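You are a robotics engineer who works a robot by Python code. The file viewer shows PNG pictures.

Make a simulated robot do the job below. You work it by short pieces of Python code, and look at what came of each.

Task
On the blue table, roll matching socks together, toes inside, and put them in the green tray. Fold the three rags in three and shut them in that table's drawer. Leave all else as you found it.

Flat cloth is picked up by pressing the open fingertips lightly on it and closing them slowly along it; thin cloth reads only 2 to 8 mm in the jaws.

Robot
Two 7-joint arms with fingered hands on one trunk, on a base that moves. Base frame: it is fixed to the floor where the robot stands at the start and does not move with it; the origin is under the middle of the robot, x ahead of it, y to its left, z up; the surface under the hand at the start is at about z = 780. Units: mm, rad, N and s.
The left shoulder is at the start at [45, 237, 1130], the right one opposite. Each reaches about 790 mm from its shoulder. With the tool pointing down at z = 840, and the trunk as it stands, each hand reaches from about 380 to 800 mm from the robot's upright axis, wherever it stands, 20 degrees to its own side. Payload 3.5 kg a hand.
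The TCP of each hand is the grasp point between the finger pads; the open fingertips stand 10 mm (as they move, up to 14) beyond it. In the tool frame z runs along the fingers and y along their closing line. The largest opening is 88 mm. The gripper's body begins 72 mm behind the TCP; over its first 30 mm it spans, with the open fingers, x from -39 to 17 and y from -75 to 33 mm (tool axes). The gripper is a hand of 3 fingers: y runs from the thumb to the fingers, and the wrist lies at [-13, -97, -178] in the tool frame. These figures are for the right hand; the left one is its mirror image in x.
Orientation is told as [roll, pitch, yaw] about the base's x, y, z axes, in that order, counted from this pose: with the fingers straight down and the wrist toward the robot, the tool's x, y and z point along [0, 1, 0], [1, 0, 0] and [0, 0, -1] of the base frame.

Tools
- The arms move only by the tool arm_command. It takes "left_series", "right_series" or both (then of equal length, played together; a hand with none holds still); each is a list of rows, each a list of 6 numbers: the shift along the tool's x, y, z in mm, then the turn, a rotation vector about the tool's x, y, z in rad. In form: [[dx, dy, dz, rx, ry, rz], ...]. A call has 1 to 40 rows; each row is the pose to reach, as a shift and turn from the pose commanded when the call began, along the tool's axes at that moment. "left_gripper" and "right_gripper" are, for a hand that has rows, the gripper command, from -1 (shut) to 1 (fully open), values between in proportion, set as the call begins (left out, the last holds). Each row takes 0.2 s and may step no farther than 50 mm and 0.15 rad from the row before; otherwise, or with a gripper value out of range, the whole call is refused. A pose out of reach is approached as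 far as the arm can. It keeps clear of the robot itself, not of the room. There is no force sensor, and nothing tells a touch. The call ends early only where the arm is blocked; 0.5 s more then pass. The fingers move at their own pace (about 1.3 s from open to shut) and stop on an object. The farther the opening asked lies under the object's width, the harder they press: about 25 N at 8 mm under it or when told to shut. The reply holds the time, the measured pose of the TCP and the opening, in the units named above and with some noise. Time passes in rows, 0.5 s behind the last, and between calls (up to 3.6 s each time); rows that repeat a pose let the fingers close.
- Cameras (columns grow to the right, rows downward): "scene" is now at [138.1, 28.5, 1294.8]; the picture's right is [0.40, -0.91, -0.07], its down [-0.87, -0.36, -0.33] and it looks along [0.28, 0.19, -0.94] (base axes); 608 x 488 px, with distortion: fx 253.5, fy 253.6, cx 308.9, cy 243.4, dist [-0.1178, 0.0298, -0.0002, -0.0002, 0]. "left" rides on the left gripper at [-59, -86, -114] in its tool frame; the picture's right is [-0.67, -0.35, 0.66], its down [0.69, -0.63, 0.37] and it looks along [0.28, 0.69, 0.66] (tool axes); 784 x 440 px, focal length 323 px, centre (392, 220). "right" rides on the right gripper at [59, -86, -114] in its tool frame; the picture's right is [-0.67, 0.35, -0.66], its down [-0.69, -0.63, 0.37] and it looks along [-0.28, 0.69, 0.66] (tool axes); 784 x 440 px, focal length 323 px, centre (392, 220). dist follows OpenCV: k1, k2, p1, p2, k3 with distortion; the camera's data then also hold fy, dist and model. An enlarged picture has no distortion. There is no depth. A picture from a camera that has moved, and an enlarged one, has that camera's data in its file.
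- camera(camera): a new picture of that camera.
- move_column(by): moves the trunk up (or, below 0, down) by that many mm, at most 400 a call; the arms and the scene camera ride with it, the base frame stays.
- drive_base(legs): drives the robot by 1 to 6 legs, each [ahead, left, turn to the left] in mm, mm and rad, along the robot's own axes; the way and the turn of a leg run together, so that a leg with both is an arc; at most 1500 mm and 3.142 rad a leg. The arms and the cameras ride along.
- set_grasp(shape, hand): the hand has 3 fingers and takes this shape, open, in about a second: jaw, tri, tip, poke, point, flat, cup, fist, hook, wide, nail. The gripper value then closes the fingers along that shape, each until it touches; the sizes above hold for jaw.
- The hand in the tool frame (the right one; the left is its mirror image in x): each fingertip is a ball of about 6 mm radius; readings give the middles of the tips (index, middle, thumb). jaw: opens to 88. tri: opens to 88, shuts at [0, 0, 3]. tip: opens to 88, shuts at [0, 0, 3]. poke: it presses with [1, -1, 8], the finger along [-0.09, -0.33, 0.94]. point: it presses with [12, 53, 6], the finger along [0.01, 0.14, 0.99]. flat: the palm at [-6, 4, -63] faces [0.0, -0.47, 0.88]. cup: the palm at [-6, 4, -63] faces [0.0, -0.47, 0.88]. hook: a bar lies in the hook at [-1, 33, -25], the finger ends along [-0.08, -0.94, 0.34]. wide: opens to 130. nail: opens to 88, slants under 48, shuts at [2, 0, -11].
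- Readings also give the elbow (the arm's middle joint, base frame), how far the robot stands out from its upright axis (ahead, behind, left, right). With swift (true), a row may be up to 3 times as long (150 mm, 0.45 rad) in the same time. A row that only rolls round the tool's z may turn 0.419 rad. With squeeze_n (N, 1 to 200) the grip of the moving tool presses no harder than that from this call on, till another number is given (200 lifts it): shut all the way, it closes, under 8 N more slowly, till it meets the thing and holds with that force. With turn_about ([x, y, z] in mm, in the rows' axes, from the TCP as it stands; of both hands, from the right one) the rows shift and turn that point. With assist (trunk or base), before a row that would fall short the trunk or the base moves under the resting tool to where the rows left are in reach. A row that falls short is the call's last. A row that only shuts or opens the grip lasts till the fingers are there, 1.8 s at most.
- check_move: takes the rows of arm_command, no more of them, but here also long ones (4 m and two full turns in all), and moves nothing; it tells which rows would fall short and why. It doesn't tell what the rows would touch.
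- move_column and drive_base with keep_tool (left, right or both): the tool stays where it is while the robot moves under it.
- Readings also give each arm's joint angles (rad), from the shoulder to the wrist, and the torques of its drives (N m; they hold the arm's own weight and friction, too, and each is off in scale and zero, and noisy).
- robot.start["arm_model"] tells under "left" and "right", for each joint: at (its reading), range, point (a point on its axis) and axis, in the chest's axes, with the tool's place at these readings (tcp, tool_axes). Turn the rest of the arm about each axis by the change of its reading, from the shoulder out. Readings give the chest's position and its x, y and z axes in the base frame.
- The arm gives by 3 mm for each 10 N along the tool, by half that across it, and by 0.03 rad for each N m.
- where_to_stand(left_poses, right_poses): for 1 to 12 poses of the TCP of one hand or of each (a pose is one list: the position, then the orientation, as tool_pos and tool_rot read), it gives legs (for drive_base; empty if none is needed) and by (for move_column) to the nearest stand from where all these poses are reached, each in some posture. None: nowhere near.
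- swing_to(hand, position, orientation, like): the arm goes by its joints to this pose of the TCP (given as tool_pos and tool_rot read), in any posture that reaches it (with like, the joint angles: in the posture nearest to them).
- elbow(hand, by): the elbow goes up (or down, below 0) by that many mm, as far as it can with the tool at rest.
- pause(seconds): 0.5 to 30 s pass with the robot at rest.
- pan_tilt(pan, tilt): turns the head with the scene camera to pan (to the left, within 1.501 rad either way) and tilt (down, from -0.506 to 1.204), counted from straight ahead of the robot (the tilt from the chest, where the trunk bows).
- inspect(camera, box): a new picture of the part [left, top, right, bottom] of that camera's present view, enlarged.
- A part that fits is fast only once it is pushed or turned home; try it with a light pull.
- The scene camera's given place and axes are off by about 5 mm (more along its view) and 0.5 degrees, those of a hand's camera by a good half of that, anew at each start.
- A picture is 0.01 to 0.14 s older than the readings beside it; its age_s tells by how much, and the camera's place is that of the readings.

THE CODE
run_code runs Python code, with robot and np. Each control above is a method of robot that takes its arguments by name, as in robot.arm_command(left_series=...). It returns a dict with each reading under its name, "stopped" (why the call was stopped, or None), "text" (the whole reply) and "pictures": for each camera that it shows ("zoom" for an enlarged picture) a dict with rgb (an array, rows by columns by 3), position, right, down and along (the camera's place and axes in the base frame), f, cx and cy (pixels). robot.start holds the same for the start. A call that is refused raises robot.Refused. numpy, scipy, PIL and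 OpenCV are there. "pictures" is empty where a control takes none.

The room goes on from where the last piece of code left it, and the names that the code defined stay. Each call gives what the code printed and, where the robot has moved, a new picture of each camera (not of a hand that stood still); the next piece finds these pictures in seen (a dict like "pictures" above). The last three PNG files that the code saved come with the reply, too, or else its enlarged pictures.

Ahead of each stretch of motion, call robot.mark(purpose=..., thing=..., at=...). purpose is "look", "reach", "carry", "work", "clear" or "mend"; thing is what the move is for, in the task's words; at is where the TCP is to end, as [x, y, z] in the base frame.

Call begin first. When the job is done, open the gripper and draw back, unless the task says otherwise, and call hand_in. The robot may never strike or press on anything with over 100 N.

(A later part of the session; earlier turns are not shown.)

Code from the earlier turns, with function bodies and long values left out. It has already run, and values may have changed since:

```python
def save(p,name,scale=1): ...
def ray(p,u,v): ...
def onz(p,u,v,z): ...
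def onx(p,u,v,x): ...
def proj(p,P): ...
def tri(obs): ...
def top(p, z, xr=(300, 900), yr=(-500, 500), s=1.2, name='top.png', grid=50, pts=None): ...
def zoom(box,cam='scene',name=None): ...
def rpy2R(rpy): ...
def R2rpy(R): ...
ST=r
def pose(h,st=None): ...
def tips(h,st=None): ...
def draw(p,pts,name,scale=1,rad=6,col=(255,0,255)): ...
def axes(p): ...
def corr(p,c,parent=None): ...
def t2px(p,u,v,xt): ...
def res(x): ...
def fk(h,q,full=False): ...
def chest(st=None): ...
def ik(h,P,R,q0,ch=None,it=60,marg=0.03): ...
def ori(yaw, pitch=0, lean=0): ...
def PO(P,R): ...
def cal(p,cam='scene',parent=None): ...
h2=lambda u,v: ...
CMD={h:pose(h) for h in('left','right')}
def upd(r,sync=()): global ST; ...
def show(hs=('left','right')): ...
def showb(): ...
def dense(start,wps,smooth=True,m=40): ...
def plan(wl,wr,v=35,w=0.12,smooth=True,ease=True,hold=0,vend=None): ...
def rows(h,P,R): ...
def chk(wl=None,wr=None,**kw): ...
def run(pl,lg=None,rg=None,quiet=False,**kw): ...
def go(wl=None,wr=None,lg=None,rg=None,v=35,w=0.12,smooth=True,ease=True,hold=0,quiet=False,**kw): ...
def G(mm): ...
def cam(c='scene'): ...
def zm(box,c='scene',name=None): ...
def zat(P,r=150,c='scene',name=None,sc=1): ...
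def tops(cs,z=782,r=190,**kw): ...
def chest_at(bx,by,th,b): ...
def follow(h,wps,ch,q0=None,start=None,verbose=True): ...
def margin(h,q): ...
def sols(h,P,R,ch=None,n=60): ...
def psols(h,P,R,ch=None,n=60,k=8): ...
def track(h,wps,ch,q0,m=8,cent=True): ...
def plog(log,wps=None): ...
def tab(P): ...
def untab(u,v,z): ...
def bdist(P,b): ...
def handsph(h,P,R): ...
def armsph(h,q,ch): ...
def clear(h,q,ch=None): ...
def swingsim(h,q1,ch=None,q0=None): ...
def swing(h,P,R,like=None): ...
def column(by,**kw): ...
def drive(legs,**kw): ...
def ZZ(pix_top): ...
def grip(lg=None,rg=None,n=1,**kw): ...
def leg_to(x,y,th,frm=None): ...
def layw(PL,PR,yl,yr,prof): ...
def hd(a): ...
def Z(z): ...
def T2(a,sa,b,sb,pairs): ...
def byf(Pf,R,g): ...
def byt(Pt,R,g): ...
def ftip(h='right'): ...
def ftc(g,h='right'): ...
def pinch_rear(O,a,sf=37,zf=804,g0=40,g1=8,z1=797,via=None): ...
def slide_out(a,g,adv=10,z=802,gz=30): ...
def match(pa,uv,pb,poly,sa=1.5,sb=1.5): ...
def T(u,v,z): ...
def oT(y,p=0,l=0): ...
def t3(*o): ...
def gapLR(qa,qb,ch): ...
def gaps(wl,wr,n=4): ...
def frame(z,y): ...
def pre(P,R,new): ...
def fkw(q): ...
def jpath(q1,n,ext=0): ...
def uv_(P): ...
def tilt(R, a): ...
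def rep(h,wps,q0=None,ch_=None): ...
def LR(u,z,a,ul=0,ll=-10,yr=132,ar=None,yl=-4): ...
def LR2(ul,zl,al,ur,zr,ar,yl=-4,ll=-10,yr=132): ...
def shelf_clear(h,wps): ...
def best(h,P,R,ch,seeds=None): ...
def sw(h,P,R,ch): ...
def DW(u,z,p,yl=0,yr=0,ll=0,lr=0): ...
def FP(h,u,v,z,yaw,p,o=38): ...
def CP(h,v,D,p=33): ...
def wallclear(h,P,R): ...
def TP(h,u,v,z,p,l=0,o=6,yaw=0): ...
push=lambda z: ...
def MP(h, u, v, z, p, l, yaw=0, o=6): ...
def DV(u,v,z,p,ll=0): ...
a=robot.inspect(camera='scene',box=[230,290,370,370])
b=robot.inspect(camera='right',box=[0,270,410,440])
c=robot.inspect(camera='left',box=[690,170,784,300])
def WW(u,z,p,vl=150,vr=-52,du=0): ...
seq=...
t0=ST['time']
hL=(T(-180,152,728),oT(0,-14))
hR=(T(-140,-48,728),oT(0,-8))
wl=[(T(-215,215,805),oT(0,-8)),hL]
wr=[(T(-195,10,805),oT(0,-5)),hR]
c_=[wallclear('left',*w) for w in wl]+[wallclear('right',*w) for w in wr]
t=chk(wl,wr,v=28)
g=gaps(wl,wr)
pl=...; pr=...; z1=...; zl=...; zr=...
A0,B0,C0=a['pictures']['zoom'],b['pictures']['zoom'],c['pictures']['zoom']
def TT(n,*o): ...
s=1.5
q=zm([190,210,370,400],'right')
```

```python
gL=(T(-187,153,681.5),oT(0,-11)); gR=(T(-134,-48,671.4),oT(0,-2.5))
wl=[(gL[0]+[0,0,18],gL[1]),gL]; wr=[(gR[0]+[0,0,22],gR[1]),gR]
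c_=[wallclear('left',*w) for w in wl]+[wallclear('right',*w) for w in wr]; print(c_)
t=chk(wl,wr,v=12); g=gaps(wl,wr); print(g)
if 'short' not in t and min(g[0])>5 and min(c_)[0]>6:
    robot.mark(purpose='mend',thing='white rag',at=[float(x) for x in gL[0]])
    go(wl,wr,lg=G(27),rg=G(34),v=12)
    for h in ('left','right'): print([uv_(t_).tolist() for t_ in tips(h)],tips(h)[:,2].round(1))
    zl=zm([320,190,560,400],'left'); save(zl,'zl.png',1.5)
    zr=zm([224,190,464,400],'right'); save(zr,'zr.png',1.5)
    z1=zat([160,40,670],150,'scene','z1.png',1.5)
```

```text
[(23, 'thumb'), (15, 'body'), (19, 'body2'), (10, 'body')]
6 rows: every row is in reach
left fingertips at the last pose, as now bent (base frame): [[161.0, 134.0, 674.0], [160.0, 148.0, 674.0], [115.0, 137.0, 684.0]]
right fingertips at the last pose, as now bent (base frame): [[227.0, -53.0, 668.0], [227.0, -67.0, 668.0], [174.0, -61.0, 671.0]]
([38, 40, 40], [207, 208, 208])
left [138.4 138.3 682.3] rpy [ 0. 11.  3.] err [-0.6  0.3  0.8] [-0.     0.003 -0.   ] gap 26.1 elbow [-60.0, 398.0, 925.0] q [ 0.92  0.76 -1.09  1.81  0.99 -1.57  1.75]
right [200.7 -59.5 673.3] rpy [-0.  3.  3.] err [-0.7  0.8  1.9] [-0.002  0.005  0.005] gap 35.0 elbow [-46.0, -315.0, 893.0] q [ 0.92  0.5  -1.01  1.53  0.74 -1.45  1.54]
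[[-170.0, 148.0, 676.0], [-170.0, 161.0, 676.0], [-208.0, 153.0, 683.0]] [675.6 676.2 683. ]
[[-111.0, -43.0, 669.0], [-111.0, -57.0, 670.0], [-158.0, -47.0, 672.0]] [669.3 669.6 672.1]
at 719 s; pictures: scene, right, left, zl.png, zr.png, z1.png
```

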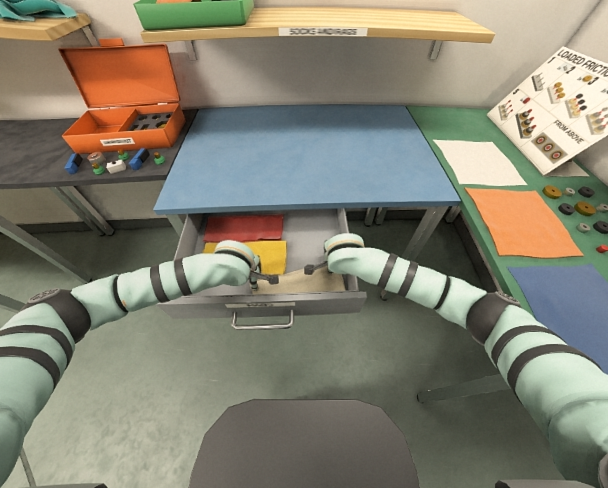

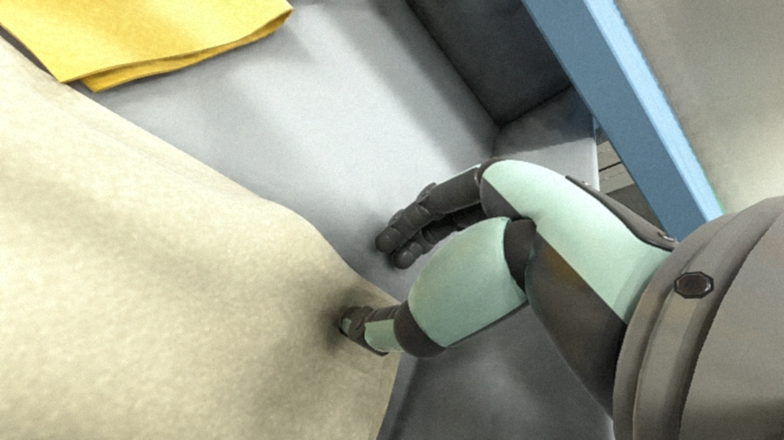

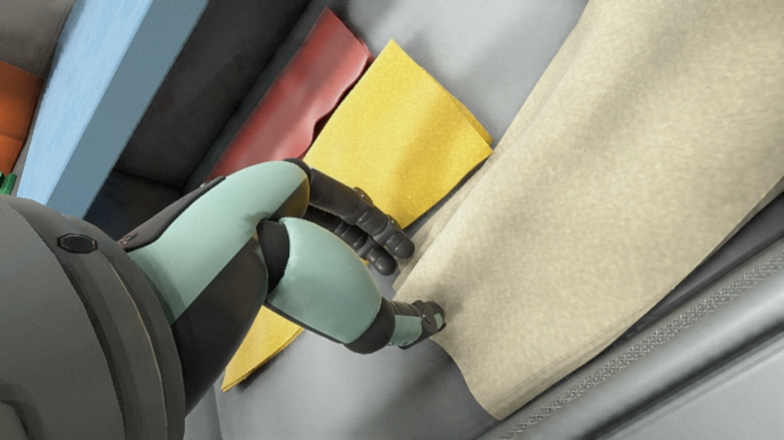

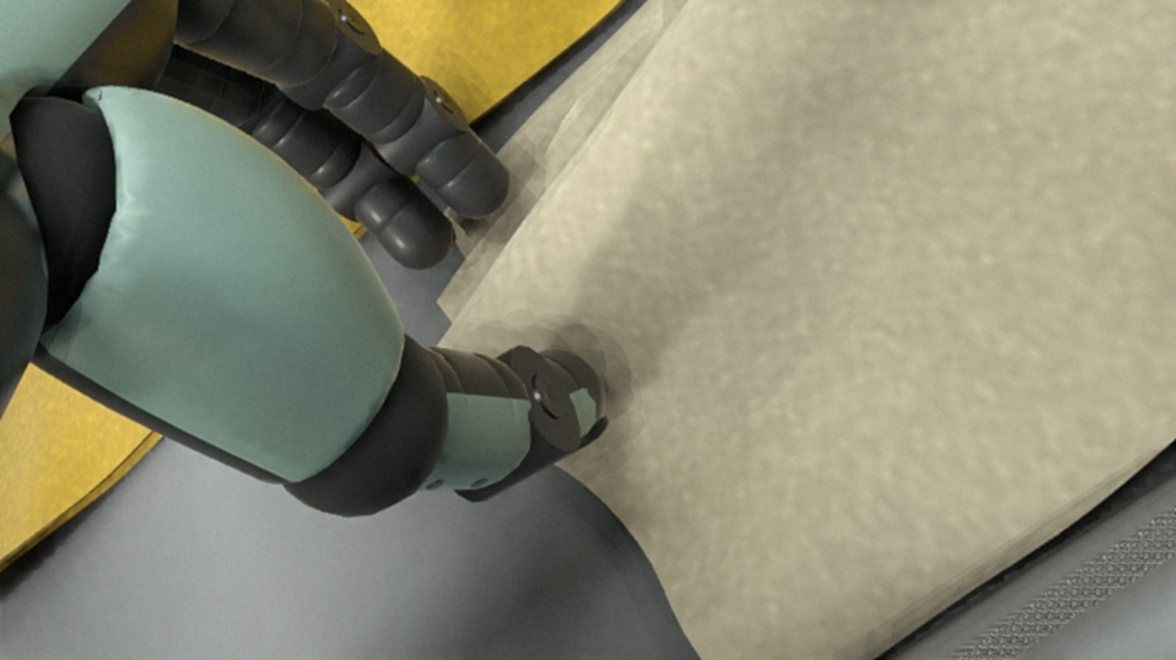

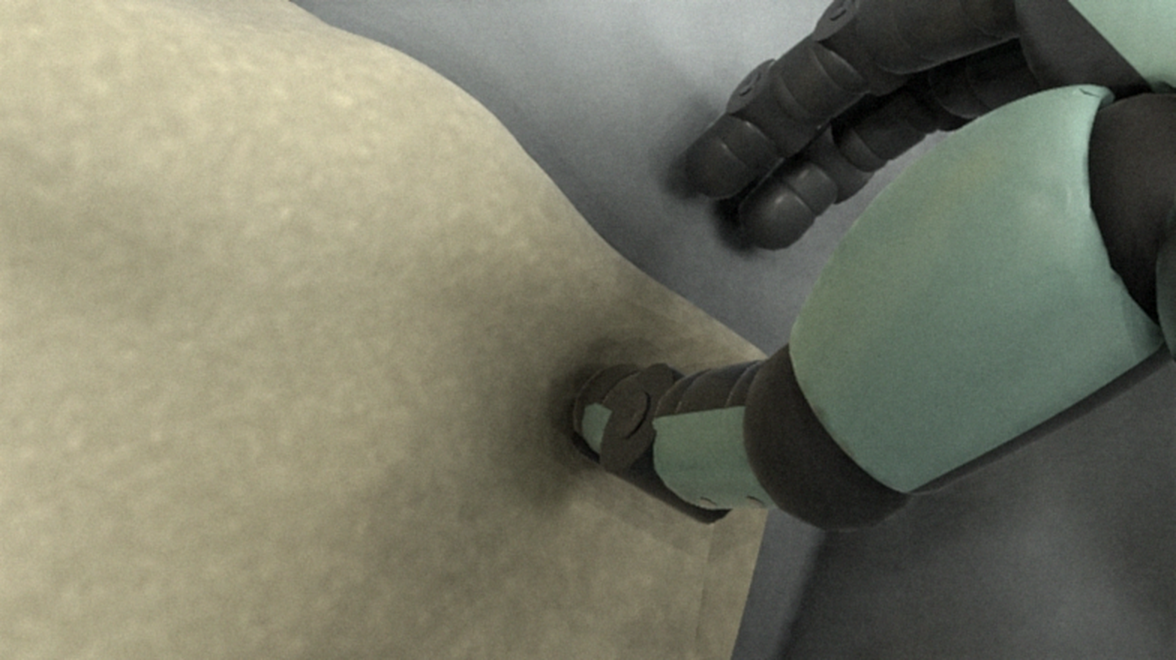

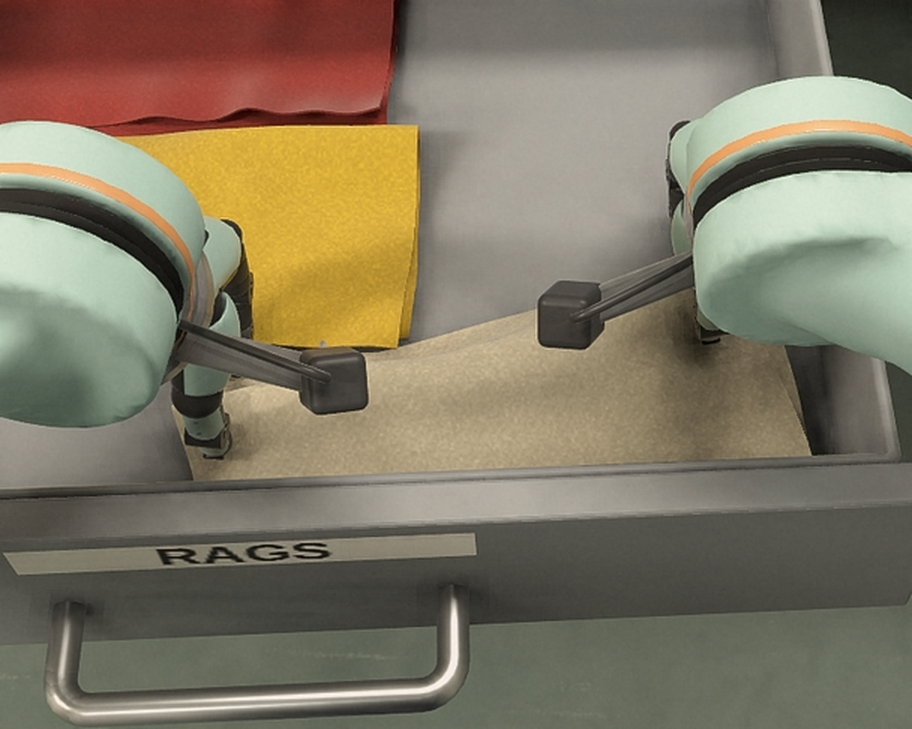

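```python
wl=[(T(-187,153,679.0),oT(0,-10))]; wr=[(T(-139,-48,672.0),oT(0,-2.5))]
robot.mark(purpose='mend',thing='white rag',at=[float(x) for x in wl[0][0]])
go(wl,wr,lg=-1,rg=-1,v=0.7,w=.01,ease=False,hold=2,squeeze_n=6)
for h in ('left','right'): print([uv_(t_).tolist() for t_ in tips(h)],tips(h)[:,2].round(1),np.linalg.norm(tips(h)[0]-tips(h)[2]))
zl=zm([320,190,560,400],'left'); save(zl,'zl.png',1.5)
zr=zm([224,190,464,400],'right'); save(zr,'zr.png',1.5)
```

```text
left [138.9 138.6 680.4] rpy [-0. 10.  3.] err [-0.1  0.6  1.4] [-0.004 -0.004  0.001] gap 0.0 elbow [-62.0, 399.0, 922.0] q [ 0.9   0.76 -1.1   1.82  0.95 -1.56  1.76]
right [195.8 -58.9 674. ] rpy [-0.  3.  3.] err [-0.6  1.6  2. ] [-0.002  0.003  0.005] gap 0.0 elbow [-46.0, -318.0, 894.0] q [ 0.92  0.51 -1.02  1.55  0.74 -1.46  1.57]
[[-185.0, 148.0, 676.0], [-187.0, 163.0, 676.0], [-196.0, 152.0, 678.0]] [675.9 676.3 677.8] 11.954078801814896
[[-140.0, -41.0, 671.0], [-141.0, -57.0, 671.0], [-152.0, -46.0, 672.0]] [670.8 671.3 671.8] 12.952991932368379
at 722 s; pictures: scene, right, left, zl.png, zr.png
```

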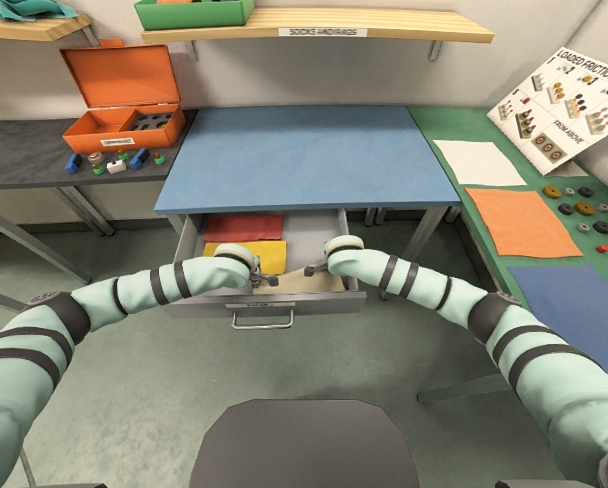

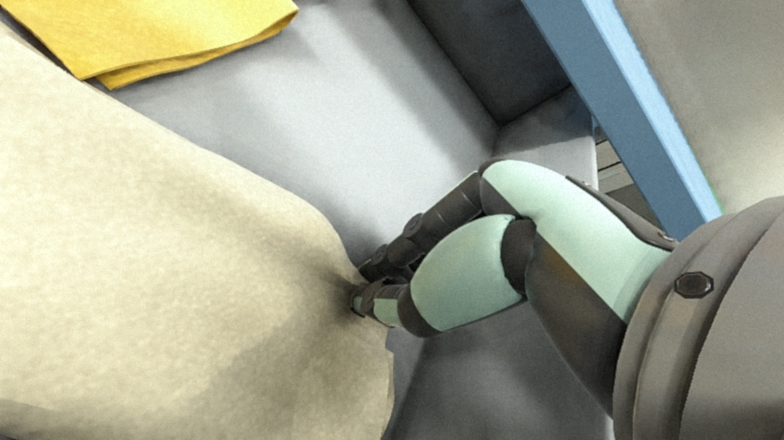

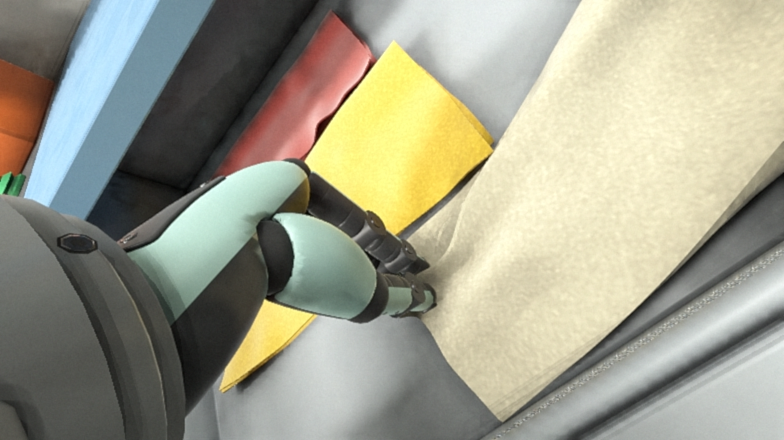

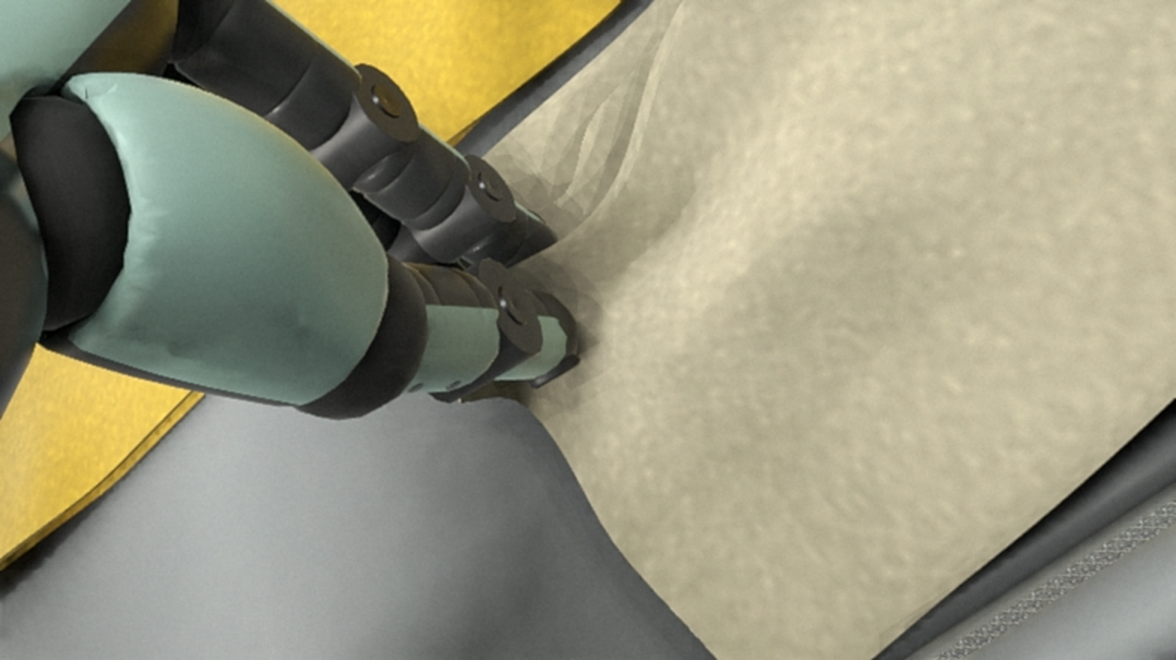

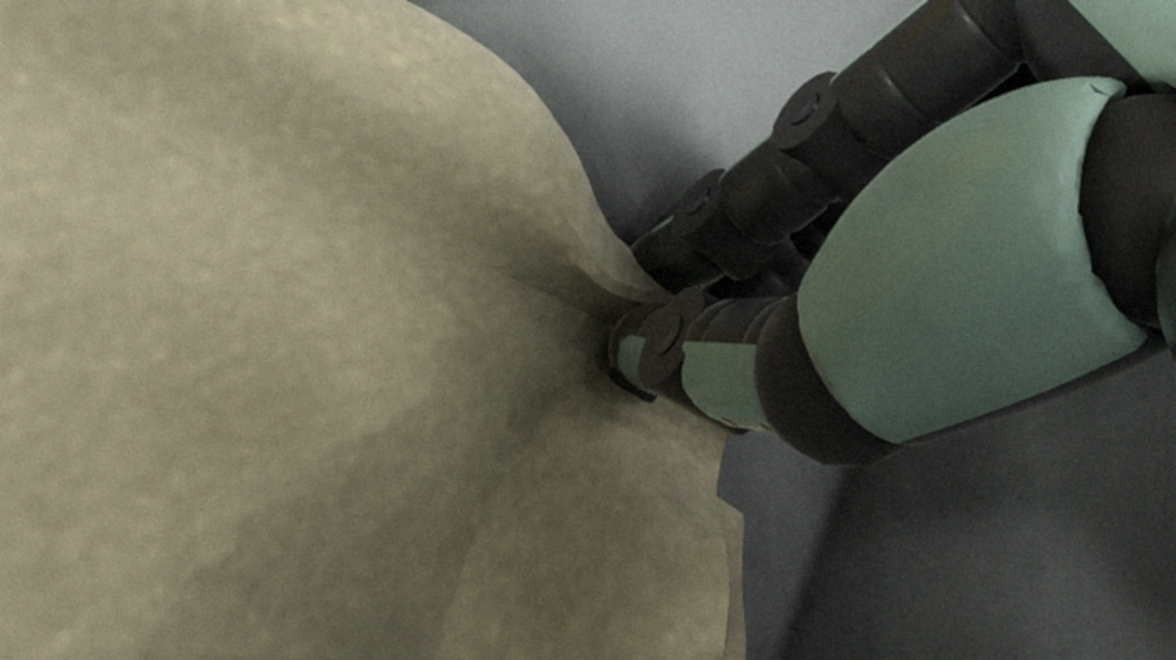

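```python
PL_,RL_=CMD['left']; PR_,RR_=CMD['right']
go([(PL_+[0,0,1.],RL_)],[(PR_+[0,0,1.5],RR_)],lg=-1,rg=-1,v=1.0,ease=False,hold=1,squeeze_n=18)
wl=[(T(-187,153,705),oT(0,-10)),(T(-182,153,735),oT(0,-8))]; wr=[(T(-143,-48,700),oT(0,-3)),(T(-156,-48,733),oT(0,-5))]
robot.mark(purpose='mend',thing='white rag',at=[float(x) for x in wl[-1][0]])
go(wl,wr,v=12)
for h in ('left','right'): print([uv_(t_).tolist() for t_ in tips(h)],np.linalg.norm(tips(h)[0]-tips(h)[2]))
zl=zm([300,130,784,440],'left'); save(zl,'zl.png',1.5)
zr=zm([0,130,484,440],'right'); save(zr,'zr.png',1.5)
z1=zat([160,40,690],150,'scene','z1.png',1.5)
```

```text
left [138.8 138.5 680.5] rpy [-0. 10.  3.] err [-0.2  0.5  0.5] [-0.002 -0.002  0.   ] gap 0.0 elbow [-62.0, 399.0, 923.0] q [ 0.9   0.76 -1.1   1.82  0.95 -1.56  1.76]
right [195.3 -59.4 674.8] rpy [-0.  3.  3.] err [-1.1  1.1  1.3] [-0.002  0.005  0.005] gap 0.0 elbow [-46.0, -318.0, 894.0] q [ 0.92  0.51 -1.02  1.56  0.74 -1.46  1.57]
left [143.7 138.  735.1] rpy [0. 8. 3.] err [-0.3 -0.3  0.1] [-0.     0.     0.002] gap 0.0 elbow [-53.0, 407.0, 943.0] q [ 0.96  0.81 -1.04  1.94  1.07 -1.71  1.83]
right [179.2 -60.5 733.8] rpy [0. 5. 3.] err [-0.2  0.8  0.8] [ 0.002 -0.001  0.004] gap 0.0 elbow [-39.0, -332.0, 909.0] q [ 0.96  0.56 -0.95  1.75  0.94 -1.71  1.65]
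[[-180.0, 147.0, 731.0], [-183.0, 161.0, 732.0], [-190.0, 152.0, 732.0]] 10.966312051004191
[[-156.0, -42.0, 730.0], [-158.0, -55.0, 730.0], [-165.0, -46.0, 732.0]] 10.48093507278811
at 726 s; pictures: scene, right, left, zl.png, zr.png, z1.png
```

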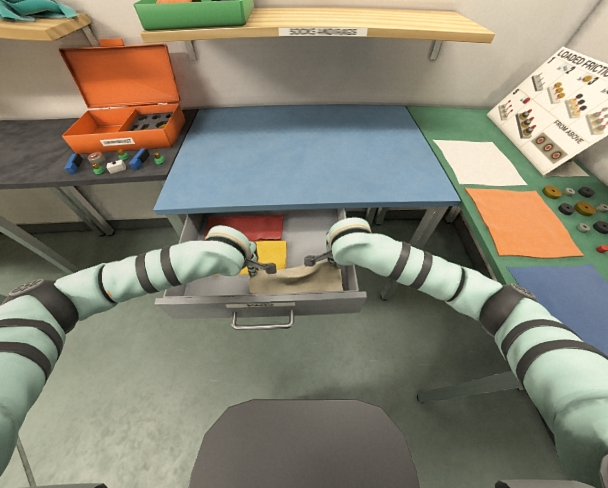

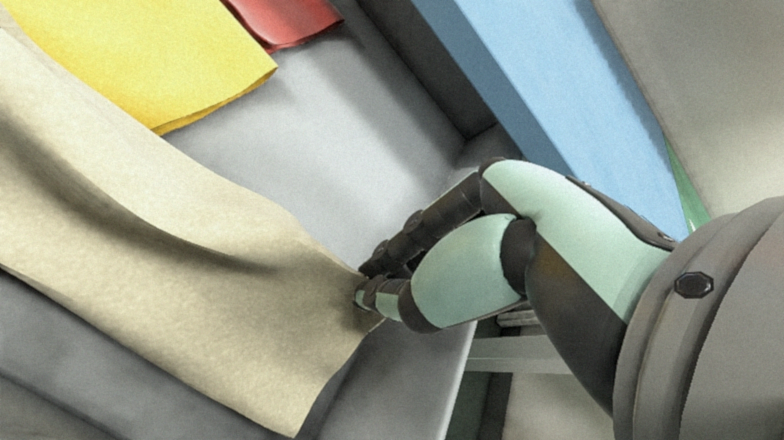

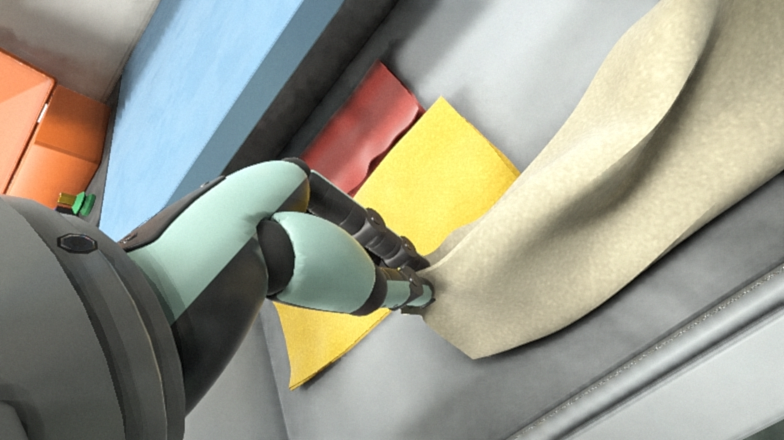

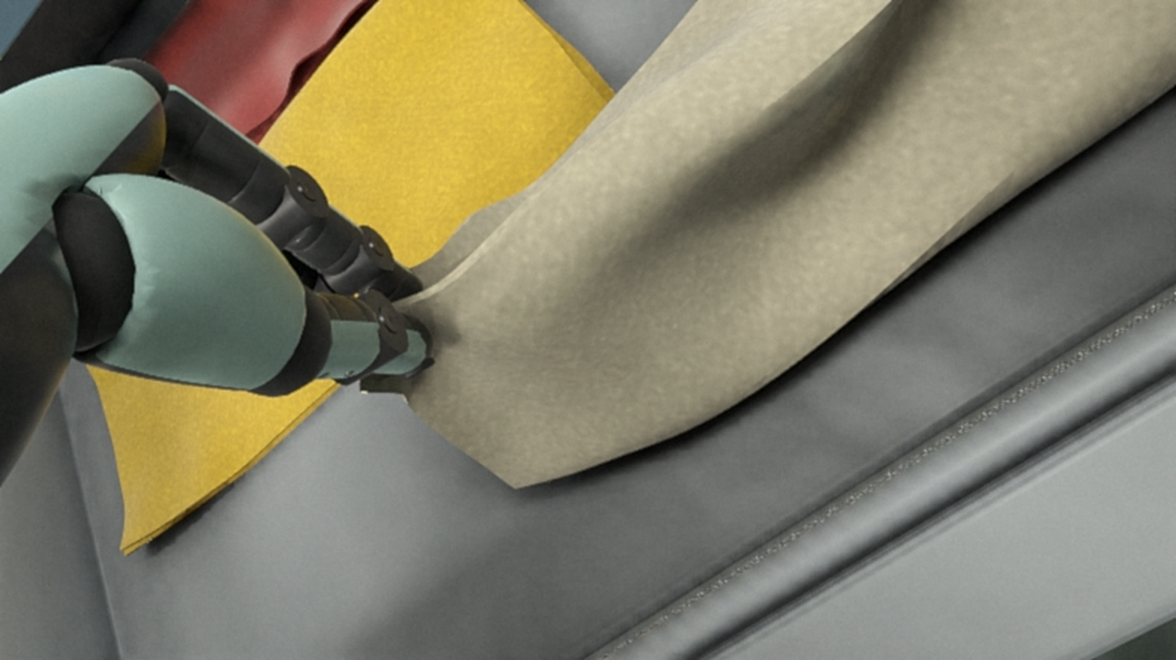

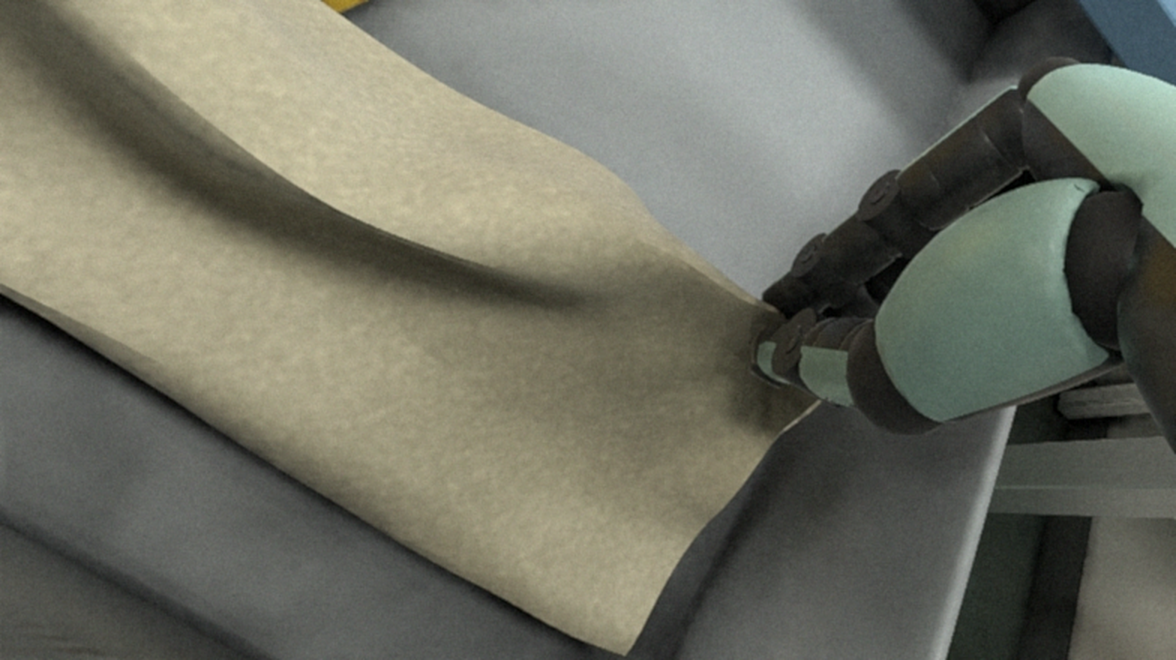

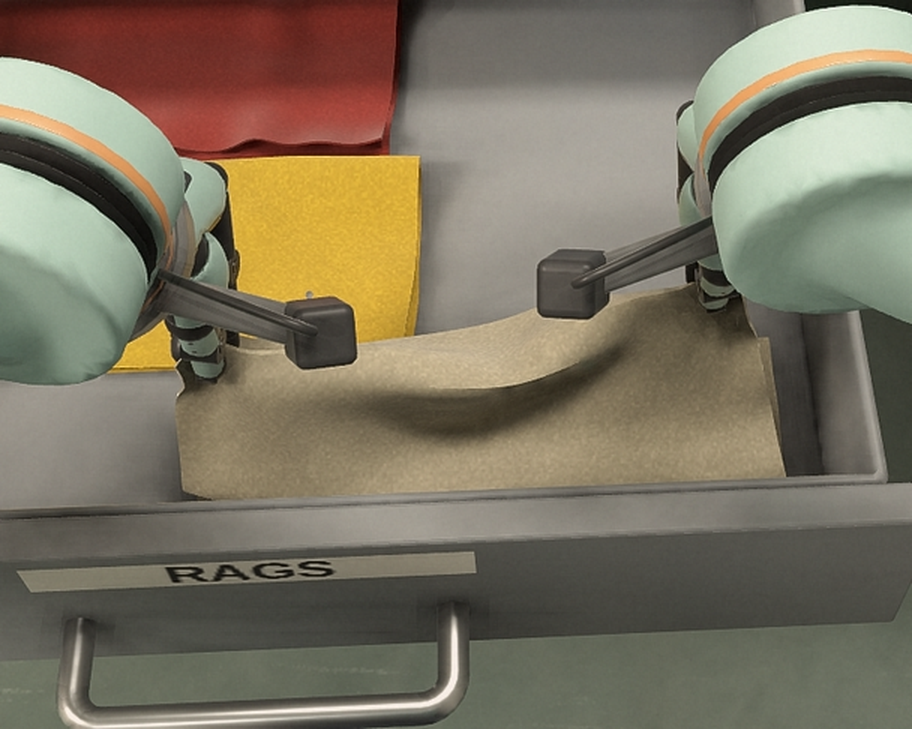

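```python
def WW(u,z,p,vl=157,vr=-50,du=0,dz=0): return (T(u,vl,z),oT(0,p)),(T(u+du,vr,z+dz),oT(0,p))
S_=[WW(-180,800,-3,vl=156,vr=-49,du=10,dz=3),WW(-180,900,4,du=4,dz=4),WW(-182,985,10,dz=4)]
wl=[s[0] for s in S_]; wr=[s[1] for s in S_]
t=chk(wl,wr,v=22); g=gaps(wl,wr); print(g)
if 'short' not in t and min(g[0])>5:
    robot.mark(purpose='mend',thing='white rag',at=[float(x) for x in wl[-1][0]])
    go(wl,wr,v=22)
    z1=zat([150,40,820],230,'scene','z1.png',1.5)
    pl=cam('left'); pr=cam('right')
```

```text
13 rows: every row is in reach
left fingertips at the last pose, as now bent (base frame): [[148.0, 137.0, 982.0], [144.0, 150.0, 981.0], [137.0, 141.0, 980.0]]
right fingertips at the last pose, as now bent (base frame): [[154.0, -59.0, 987.0], [152.0, -72.0, 986.0], [144.0, -64.0, 986.0]]
([34, 35, 36, 37, 37, 37, 37, 37, 37, 37], [203, 204, 205, 206, 207, 207, 207, 207, 207, 207])
left [143.6 142.7 985.6] rpy [  0. -10.   3.] err [-0.2  0.4  0.6] [-0.     0.002 -0.   ] gap 0.0 elbow [-17.0, 428.0, 1084.0] q [ 1.4   1.04 -0.87  2.32  1.6  -2.17  2.2 ]
right [152.7 -63.8 989.7] rpy [  0. -10.   3.] err [-0.9  0.7  0.7] [-0.     0.002 -0.   ] gap 0.0 elbow [19.0, -345.0, 1033.0] q [ 1.35  0.73 -0.76  2.2   1.61 -2.42  2.2 ]
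at 729 s; pictures: scene, right, left, z1.png
```

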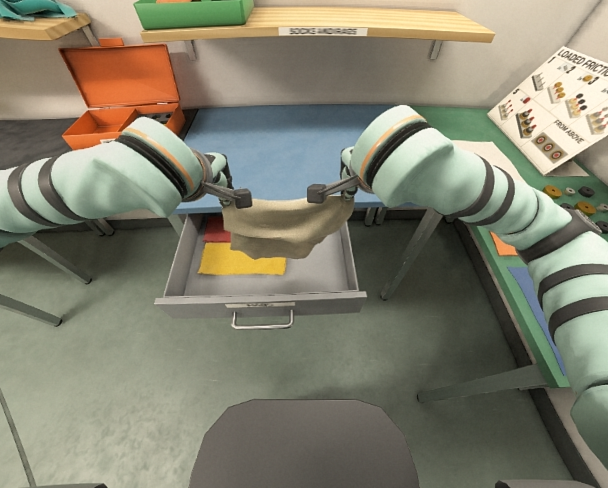

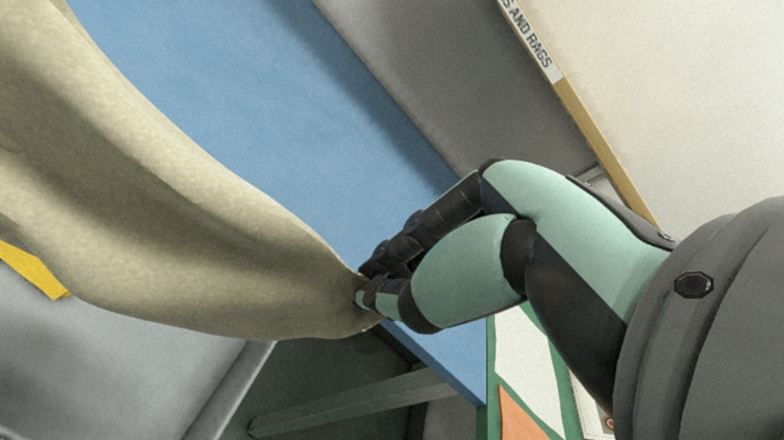

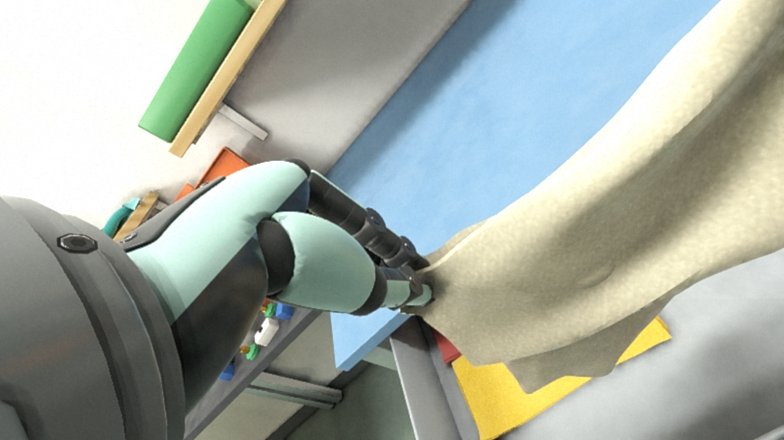

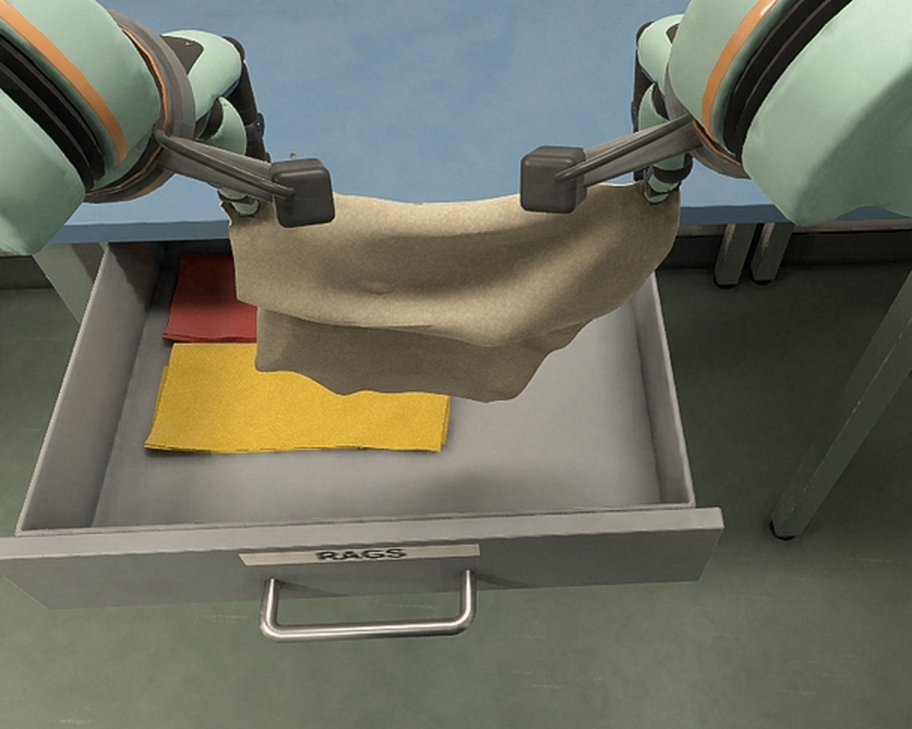

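```python
z1=zat([150,40,880],150,'scene','z1.png',1.5)
zl=zm([380,160,784,440],'left'); save(zl,'zl.png',1.5)
zr=zm([0,100,420,400],'right'); save(zr,'zr.png',1.5)
print(robot.camera(camera='scene')['text'])
```

```text
taken
at 733 s; pictures: z1.png, zl.png, zr.png
```

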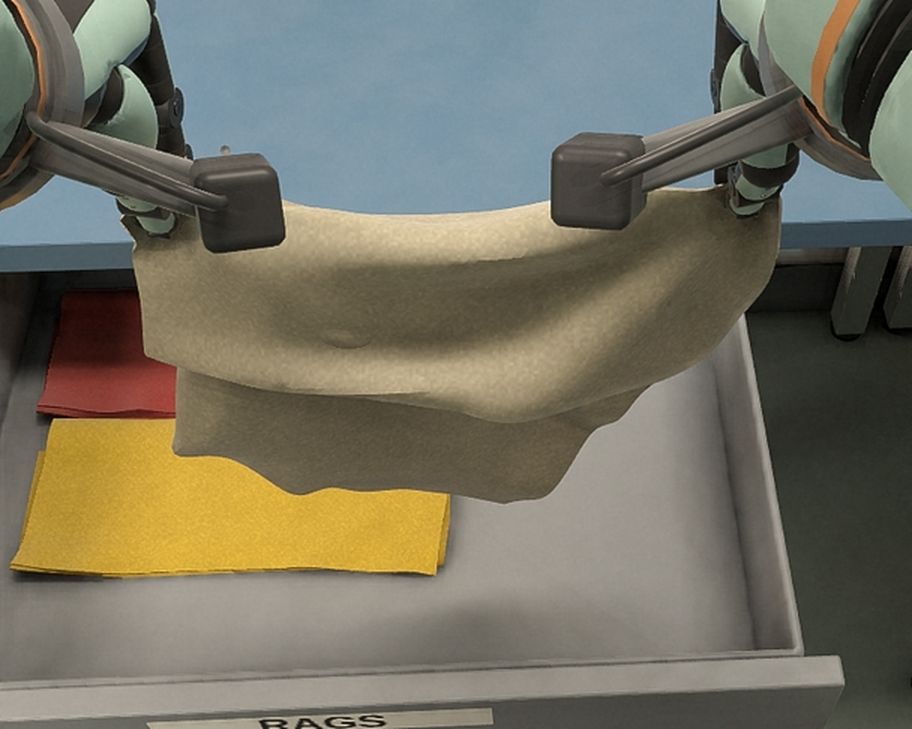

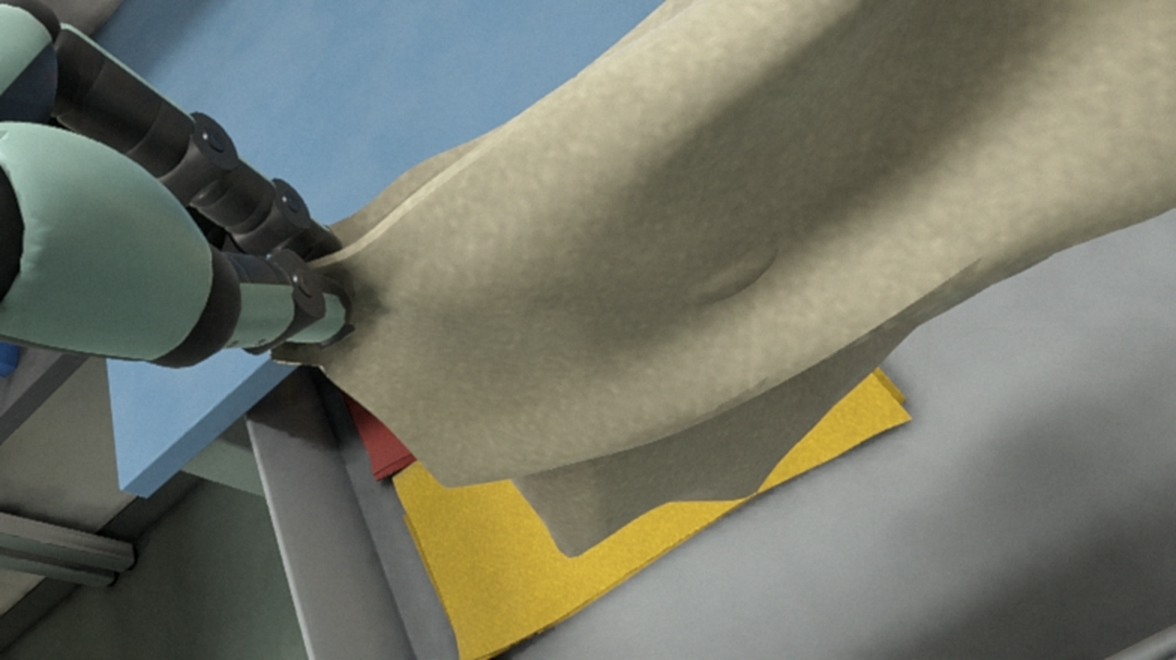

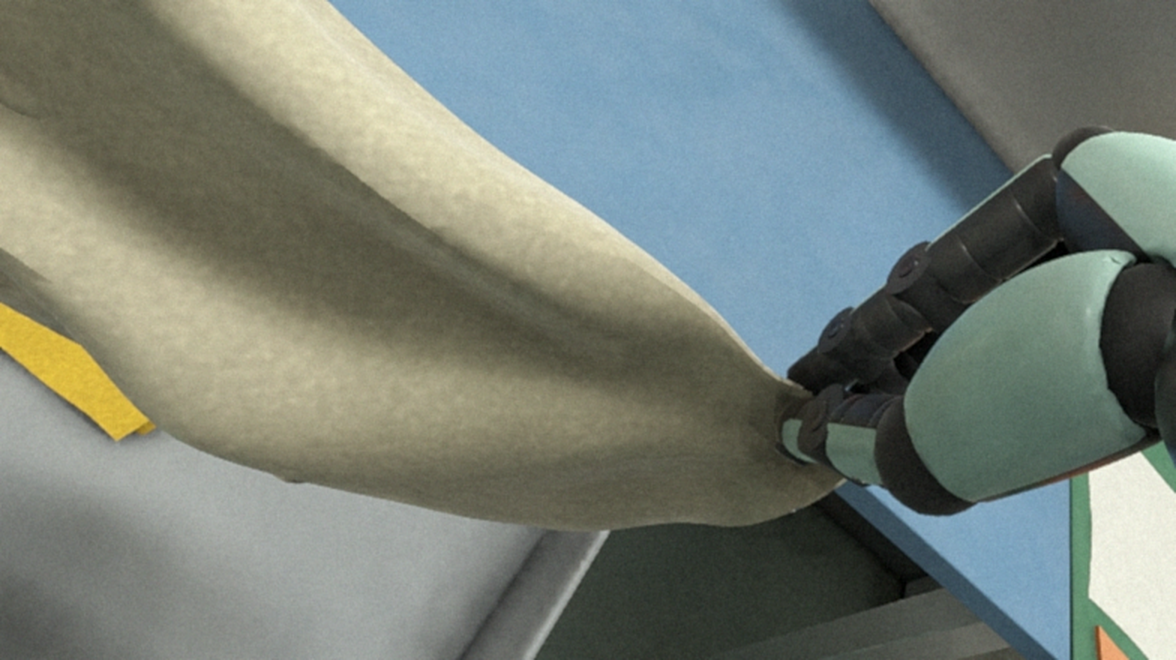

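```python
s=1.5
TT('bottom-left',(z1,174/s,452/s),(zl,572/s,555/s))
TT('fold left',(z1,146/s,353/s),(zl,442/s,484/s))
TT('dimple',(z1,348/s,347/s),(zl,745/s,288/s),(zr,22/s,116/s))
TT('bottom mid',(z1,300/s,494/s),(zl,752/s,495/s))
TT('bottom notch',(z1,225/s,458/s),(zl,672/s,502/s))
TT('top-left',(z1,122/s,220/s),(zl,272/s,357/s))
print('bottom right',match(z1,(545,495),zr,[(80,340),(160,430),(300,482)]))
q1=zm([225,195,300,265],'scene'); save(q1,'q1.png',1.5)
q2=zm([385,240,520,400],'left'); save(q2,'q2.png',1.5)
q3=zm([530,230,680,330],'left'); save(q3,'q3.png',1.5)
```

```text
bottom-left [-201.  179.  857.] [0.5 0.5]
fold left [-198.  175.  920.] [1.4 1.4]
dimple [-199.   97.  918.] [1.5 1.9 0.9]
bottom mid [-199.  134.  815.] [2.1 2.1]
bottom notch [-205.  152.  856.] [4.2 4.2]
top-left [-198.  163.  991.] [0.4 0.4]
bottom right (array([166.5,   5.9, 754.4]), 0.1, array([295., 480.]))
at 733 s; pictures: q1.png, q2.png, q3.png
```

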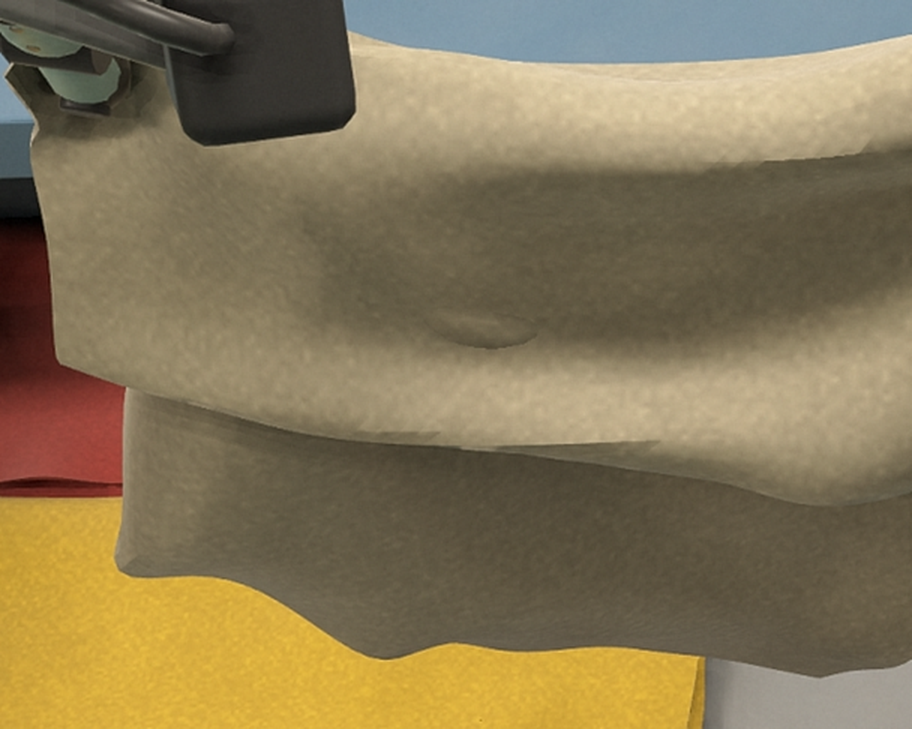

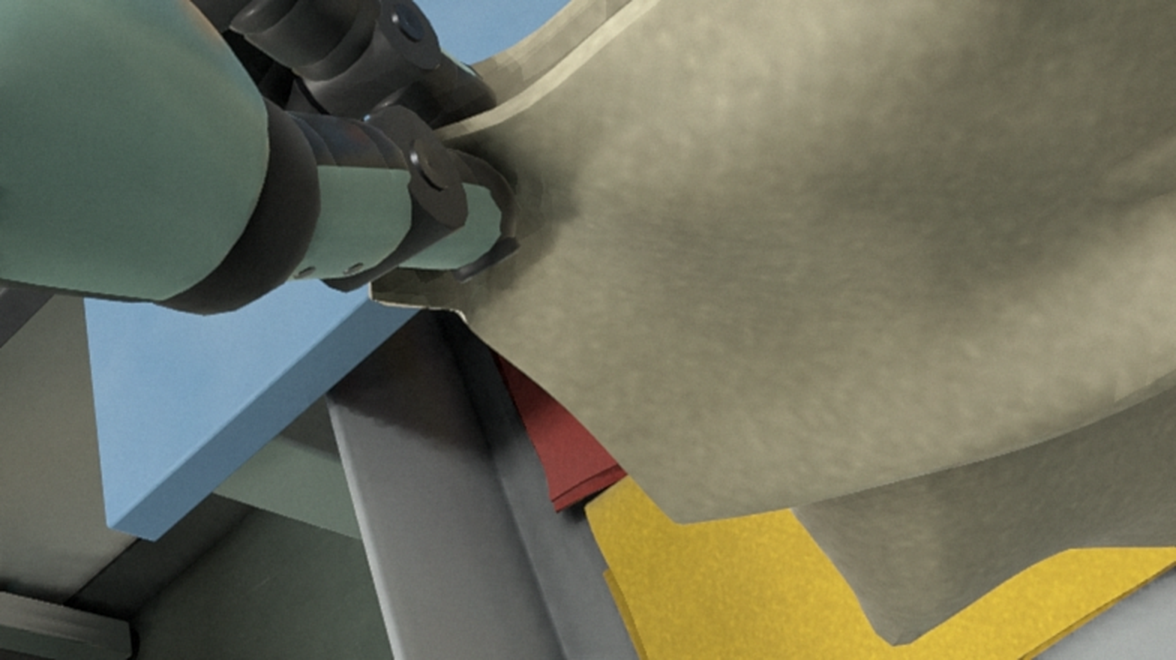

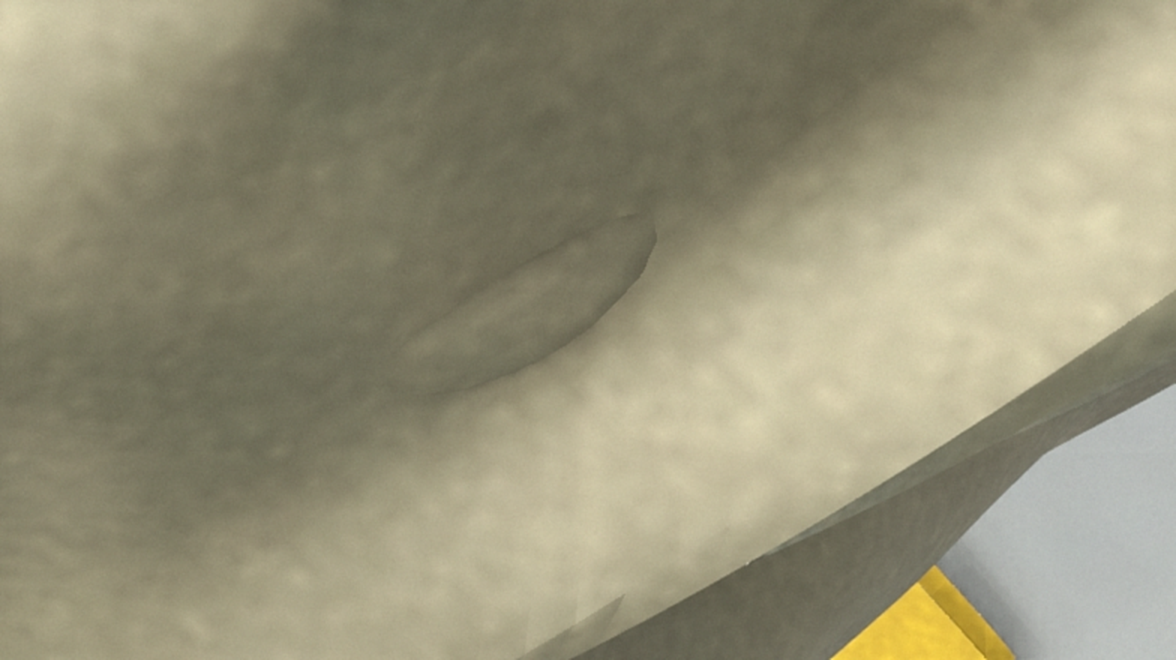

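```python
def ARC(a,uR,vR_,zR,pR,lR,pL=0,d=205,lL=None):
    r=np.radians(a)
    return (T(uR,vR_+d*np.cos(r),zR-d*np.sin(r)),oT(0,pL,-a if lL is None else lL)),(T(uR,vR_,zR),oT(0,pR,lR))
S_=[ARC(18,-172,-42,1010,11,-3,8),ARC(36,-164,-32,1028,12,-7,6),ARC(54,-156,-20,1044,12,-11,3),ARC(72,-150,-8,1058,12,-15,0,lL=-68)]
wl=[s[0] for s in S_]; wr=[s[1] for s in S_]
rep('left',wl); rep('right',wr)
t=chk(wl,wr,v=22,w=.1); g=gaps(wl,wr); print(g)
```

```text
left [-172.  153.  947.] e 0.0 0.0 margin 0.21 q [ 1.08  1.08 -0.71  2.3   1.27 -1.7   2.01] wrist [  30.  195. 1097.] elbow [ -57.  459. 1026.]
left [-164.  134.  908.] e 0.0 0.0 margin 0.28 q [ 0.81  1.02 -0.6   2.23  1.03 -1.27  1.88] wrist [  43.  223. 1035.] elbow [-95. 466. 968.]
left [-156.  100.  878.] e 0.2 0.001 margin 0.42 q [ 0.77  1.01 -0.75  2.1   0.79 -0.75  1.91] wrist [ 59. 229. 969.] elbow [-104.  465.  956.]
left [-150.   55.  863.] e 0.1 0.0 margin 0.57 q [ 0.81  0.91 -0.89  1.94  0.52 -0.4   2.07] wrist [ 76. 207. 918.] elbow [-89. 441. 939.]
right [-172.  -42. 1010.] e 0.0 0.0 margin 0.39 q [ 1.54  0.8  -0.92  2.13  1.62 -2.27  2.18] wrist [  34.  -67. 1167.] elbow [  28. -343. 1089.]
right [-164.  -32. 1028.] e 0.0 0.0 margin 0.45 q [ 1.72  0.8  -1.07  2.06  1.65 -2.21  2.17] wrist [  39.  -46. 1182.] elbow [  32. -329. 1135.]
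right [-156.  -20. 1044.] e 0.0 0.0 margin 0.54 q [ 1.88  0.78 -1.19  1.97  1.7  -2.16  2.13] wrist [  46.  -23. 1197.] elbow [  32. -309. 1174.]
right [-150.   -8. 1058.] e 0.0 0.0 margin 0.63 q [ 2.01  0.74 -1.3   1.89  1.75 -2.12  2.09] wrist [  51.    0. 1210.] elbow [  29. -286. 1205.]
13 rows: every row is in reach
left fingertips at the last pose, as now bent (base frame): [[184.0, 37.0, 867.0], [180.0, 42.0, 854.0], [173.0, 38.0, 863.0]]
right fingertips at the last pose, as now bent (base frame): [[184.0, -17.0, 1055.0], [182.0, -29.0, 1058.0], [174.0, -21.0, 1055.0]]
([42, 53, 65, 76, 87, 99, 111, 121, 130, 134], [206, 205, 205, 205, 205, 205, 205, 205, 204, 205])
at 733 s; pictures: scene
```

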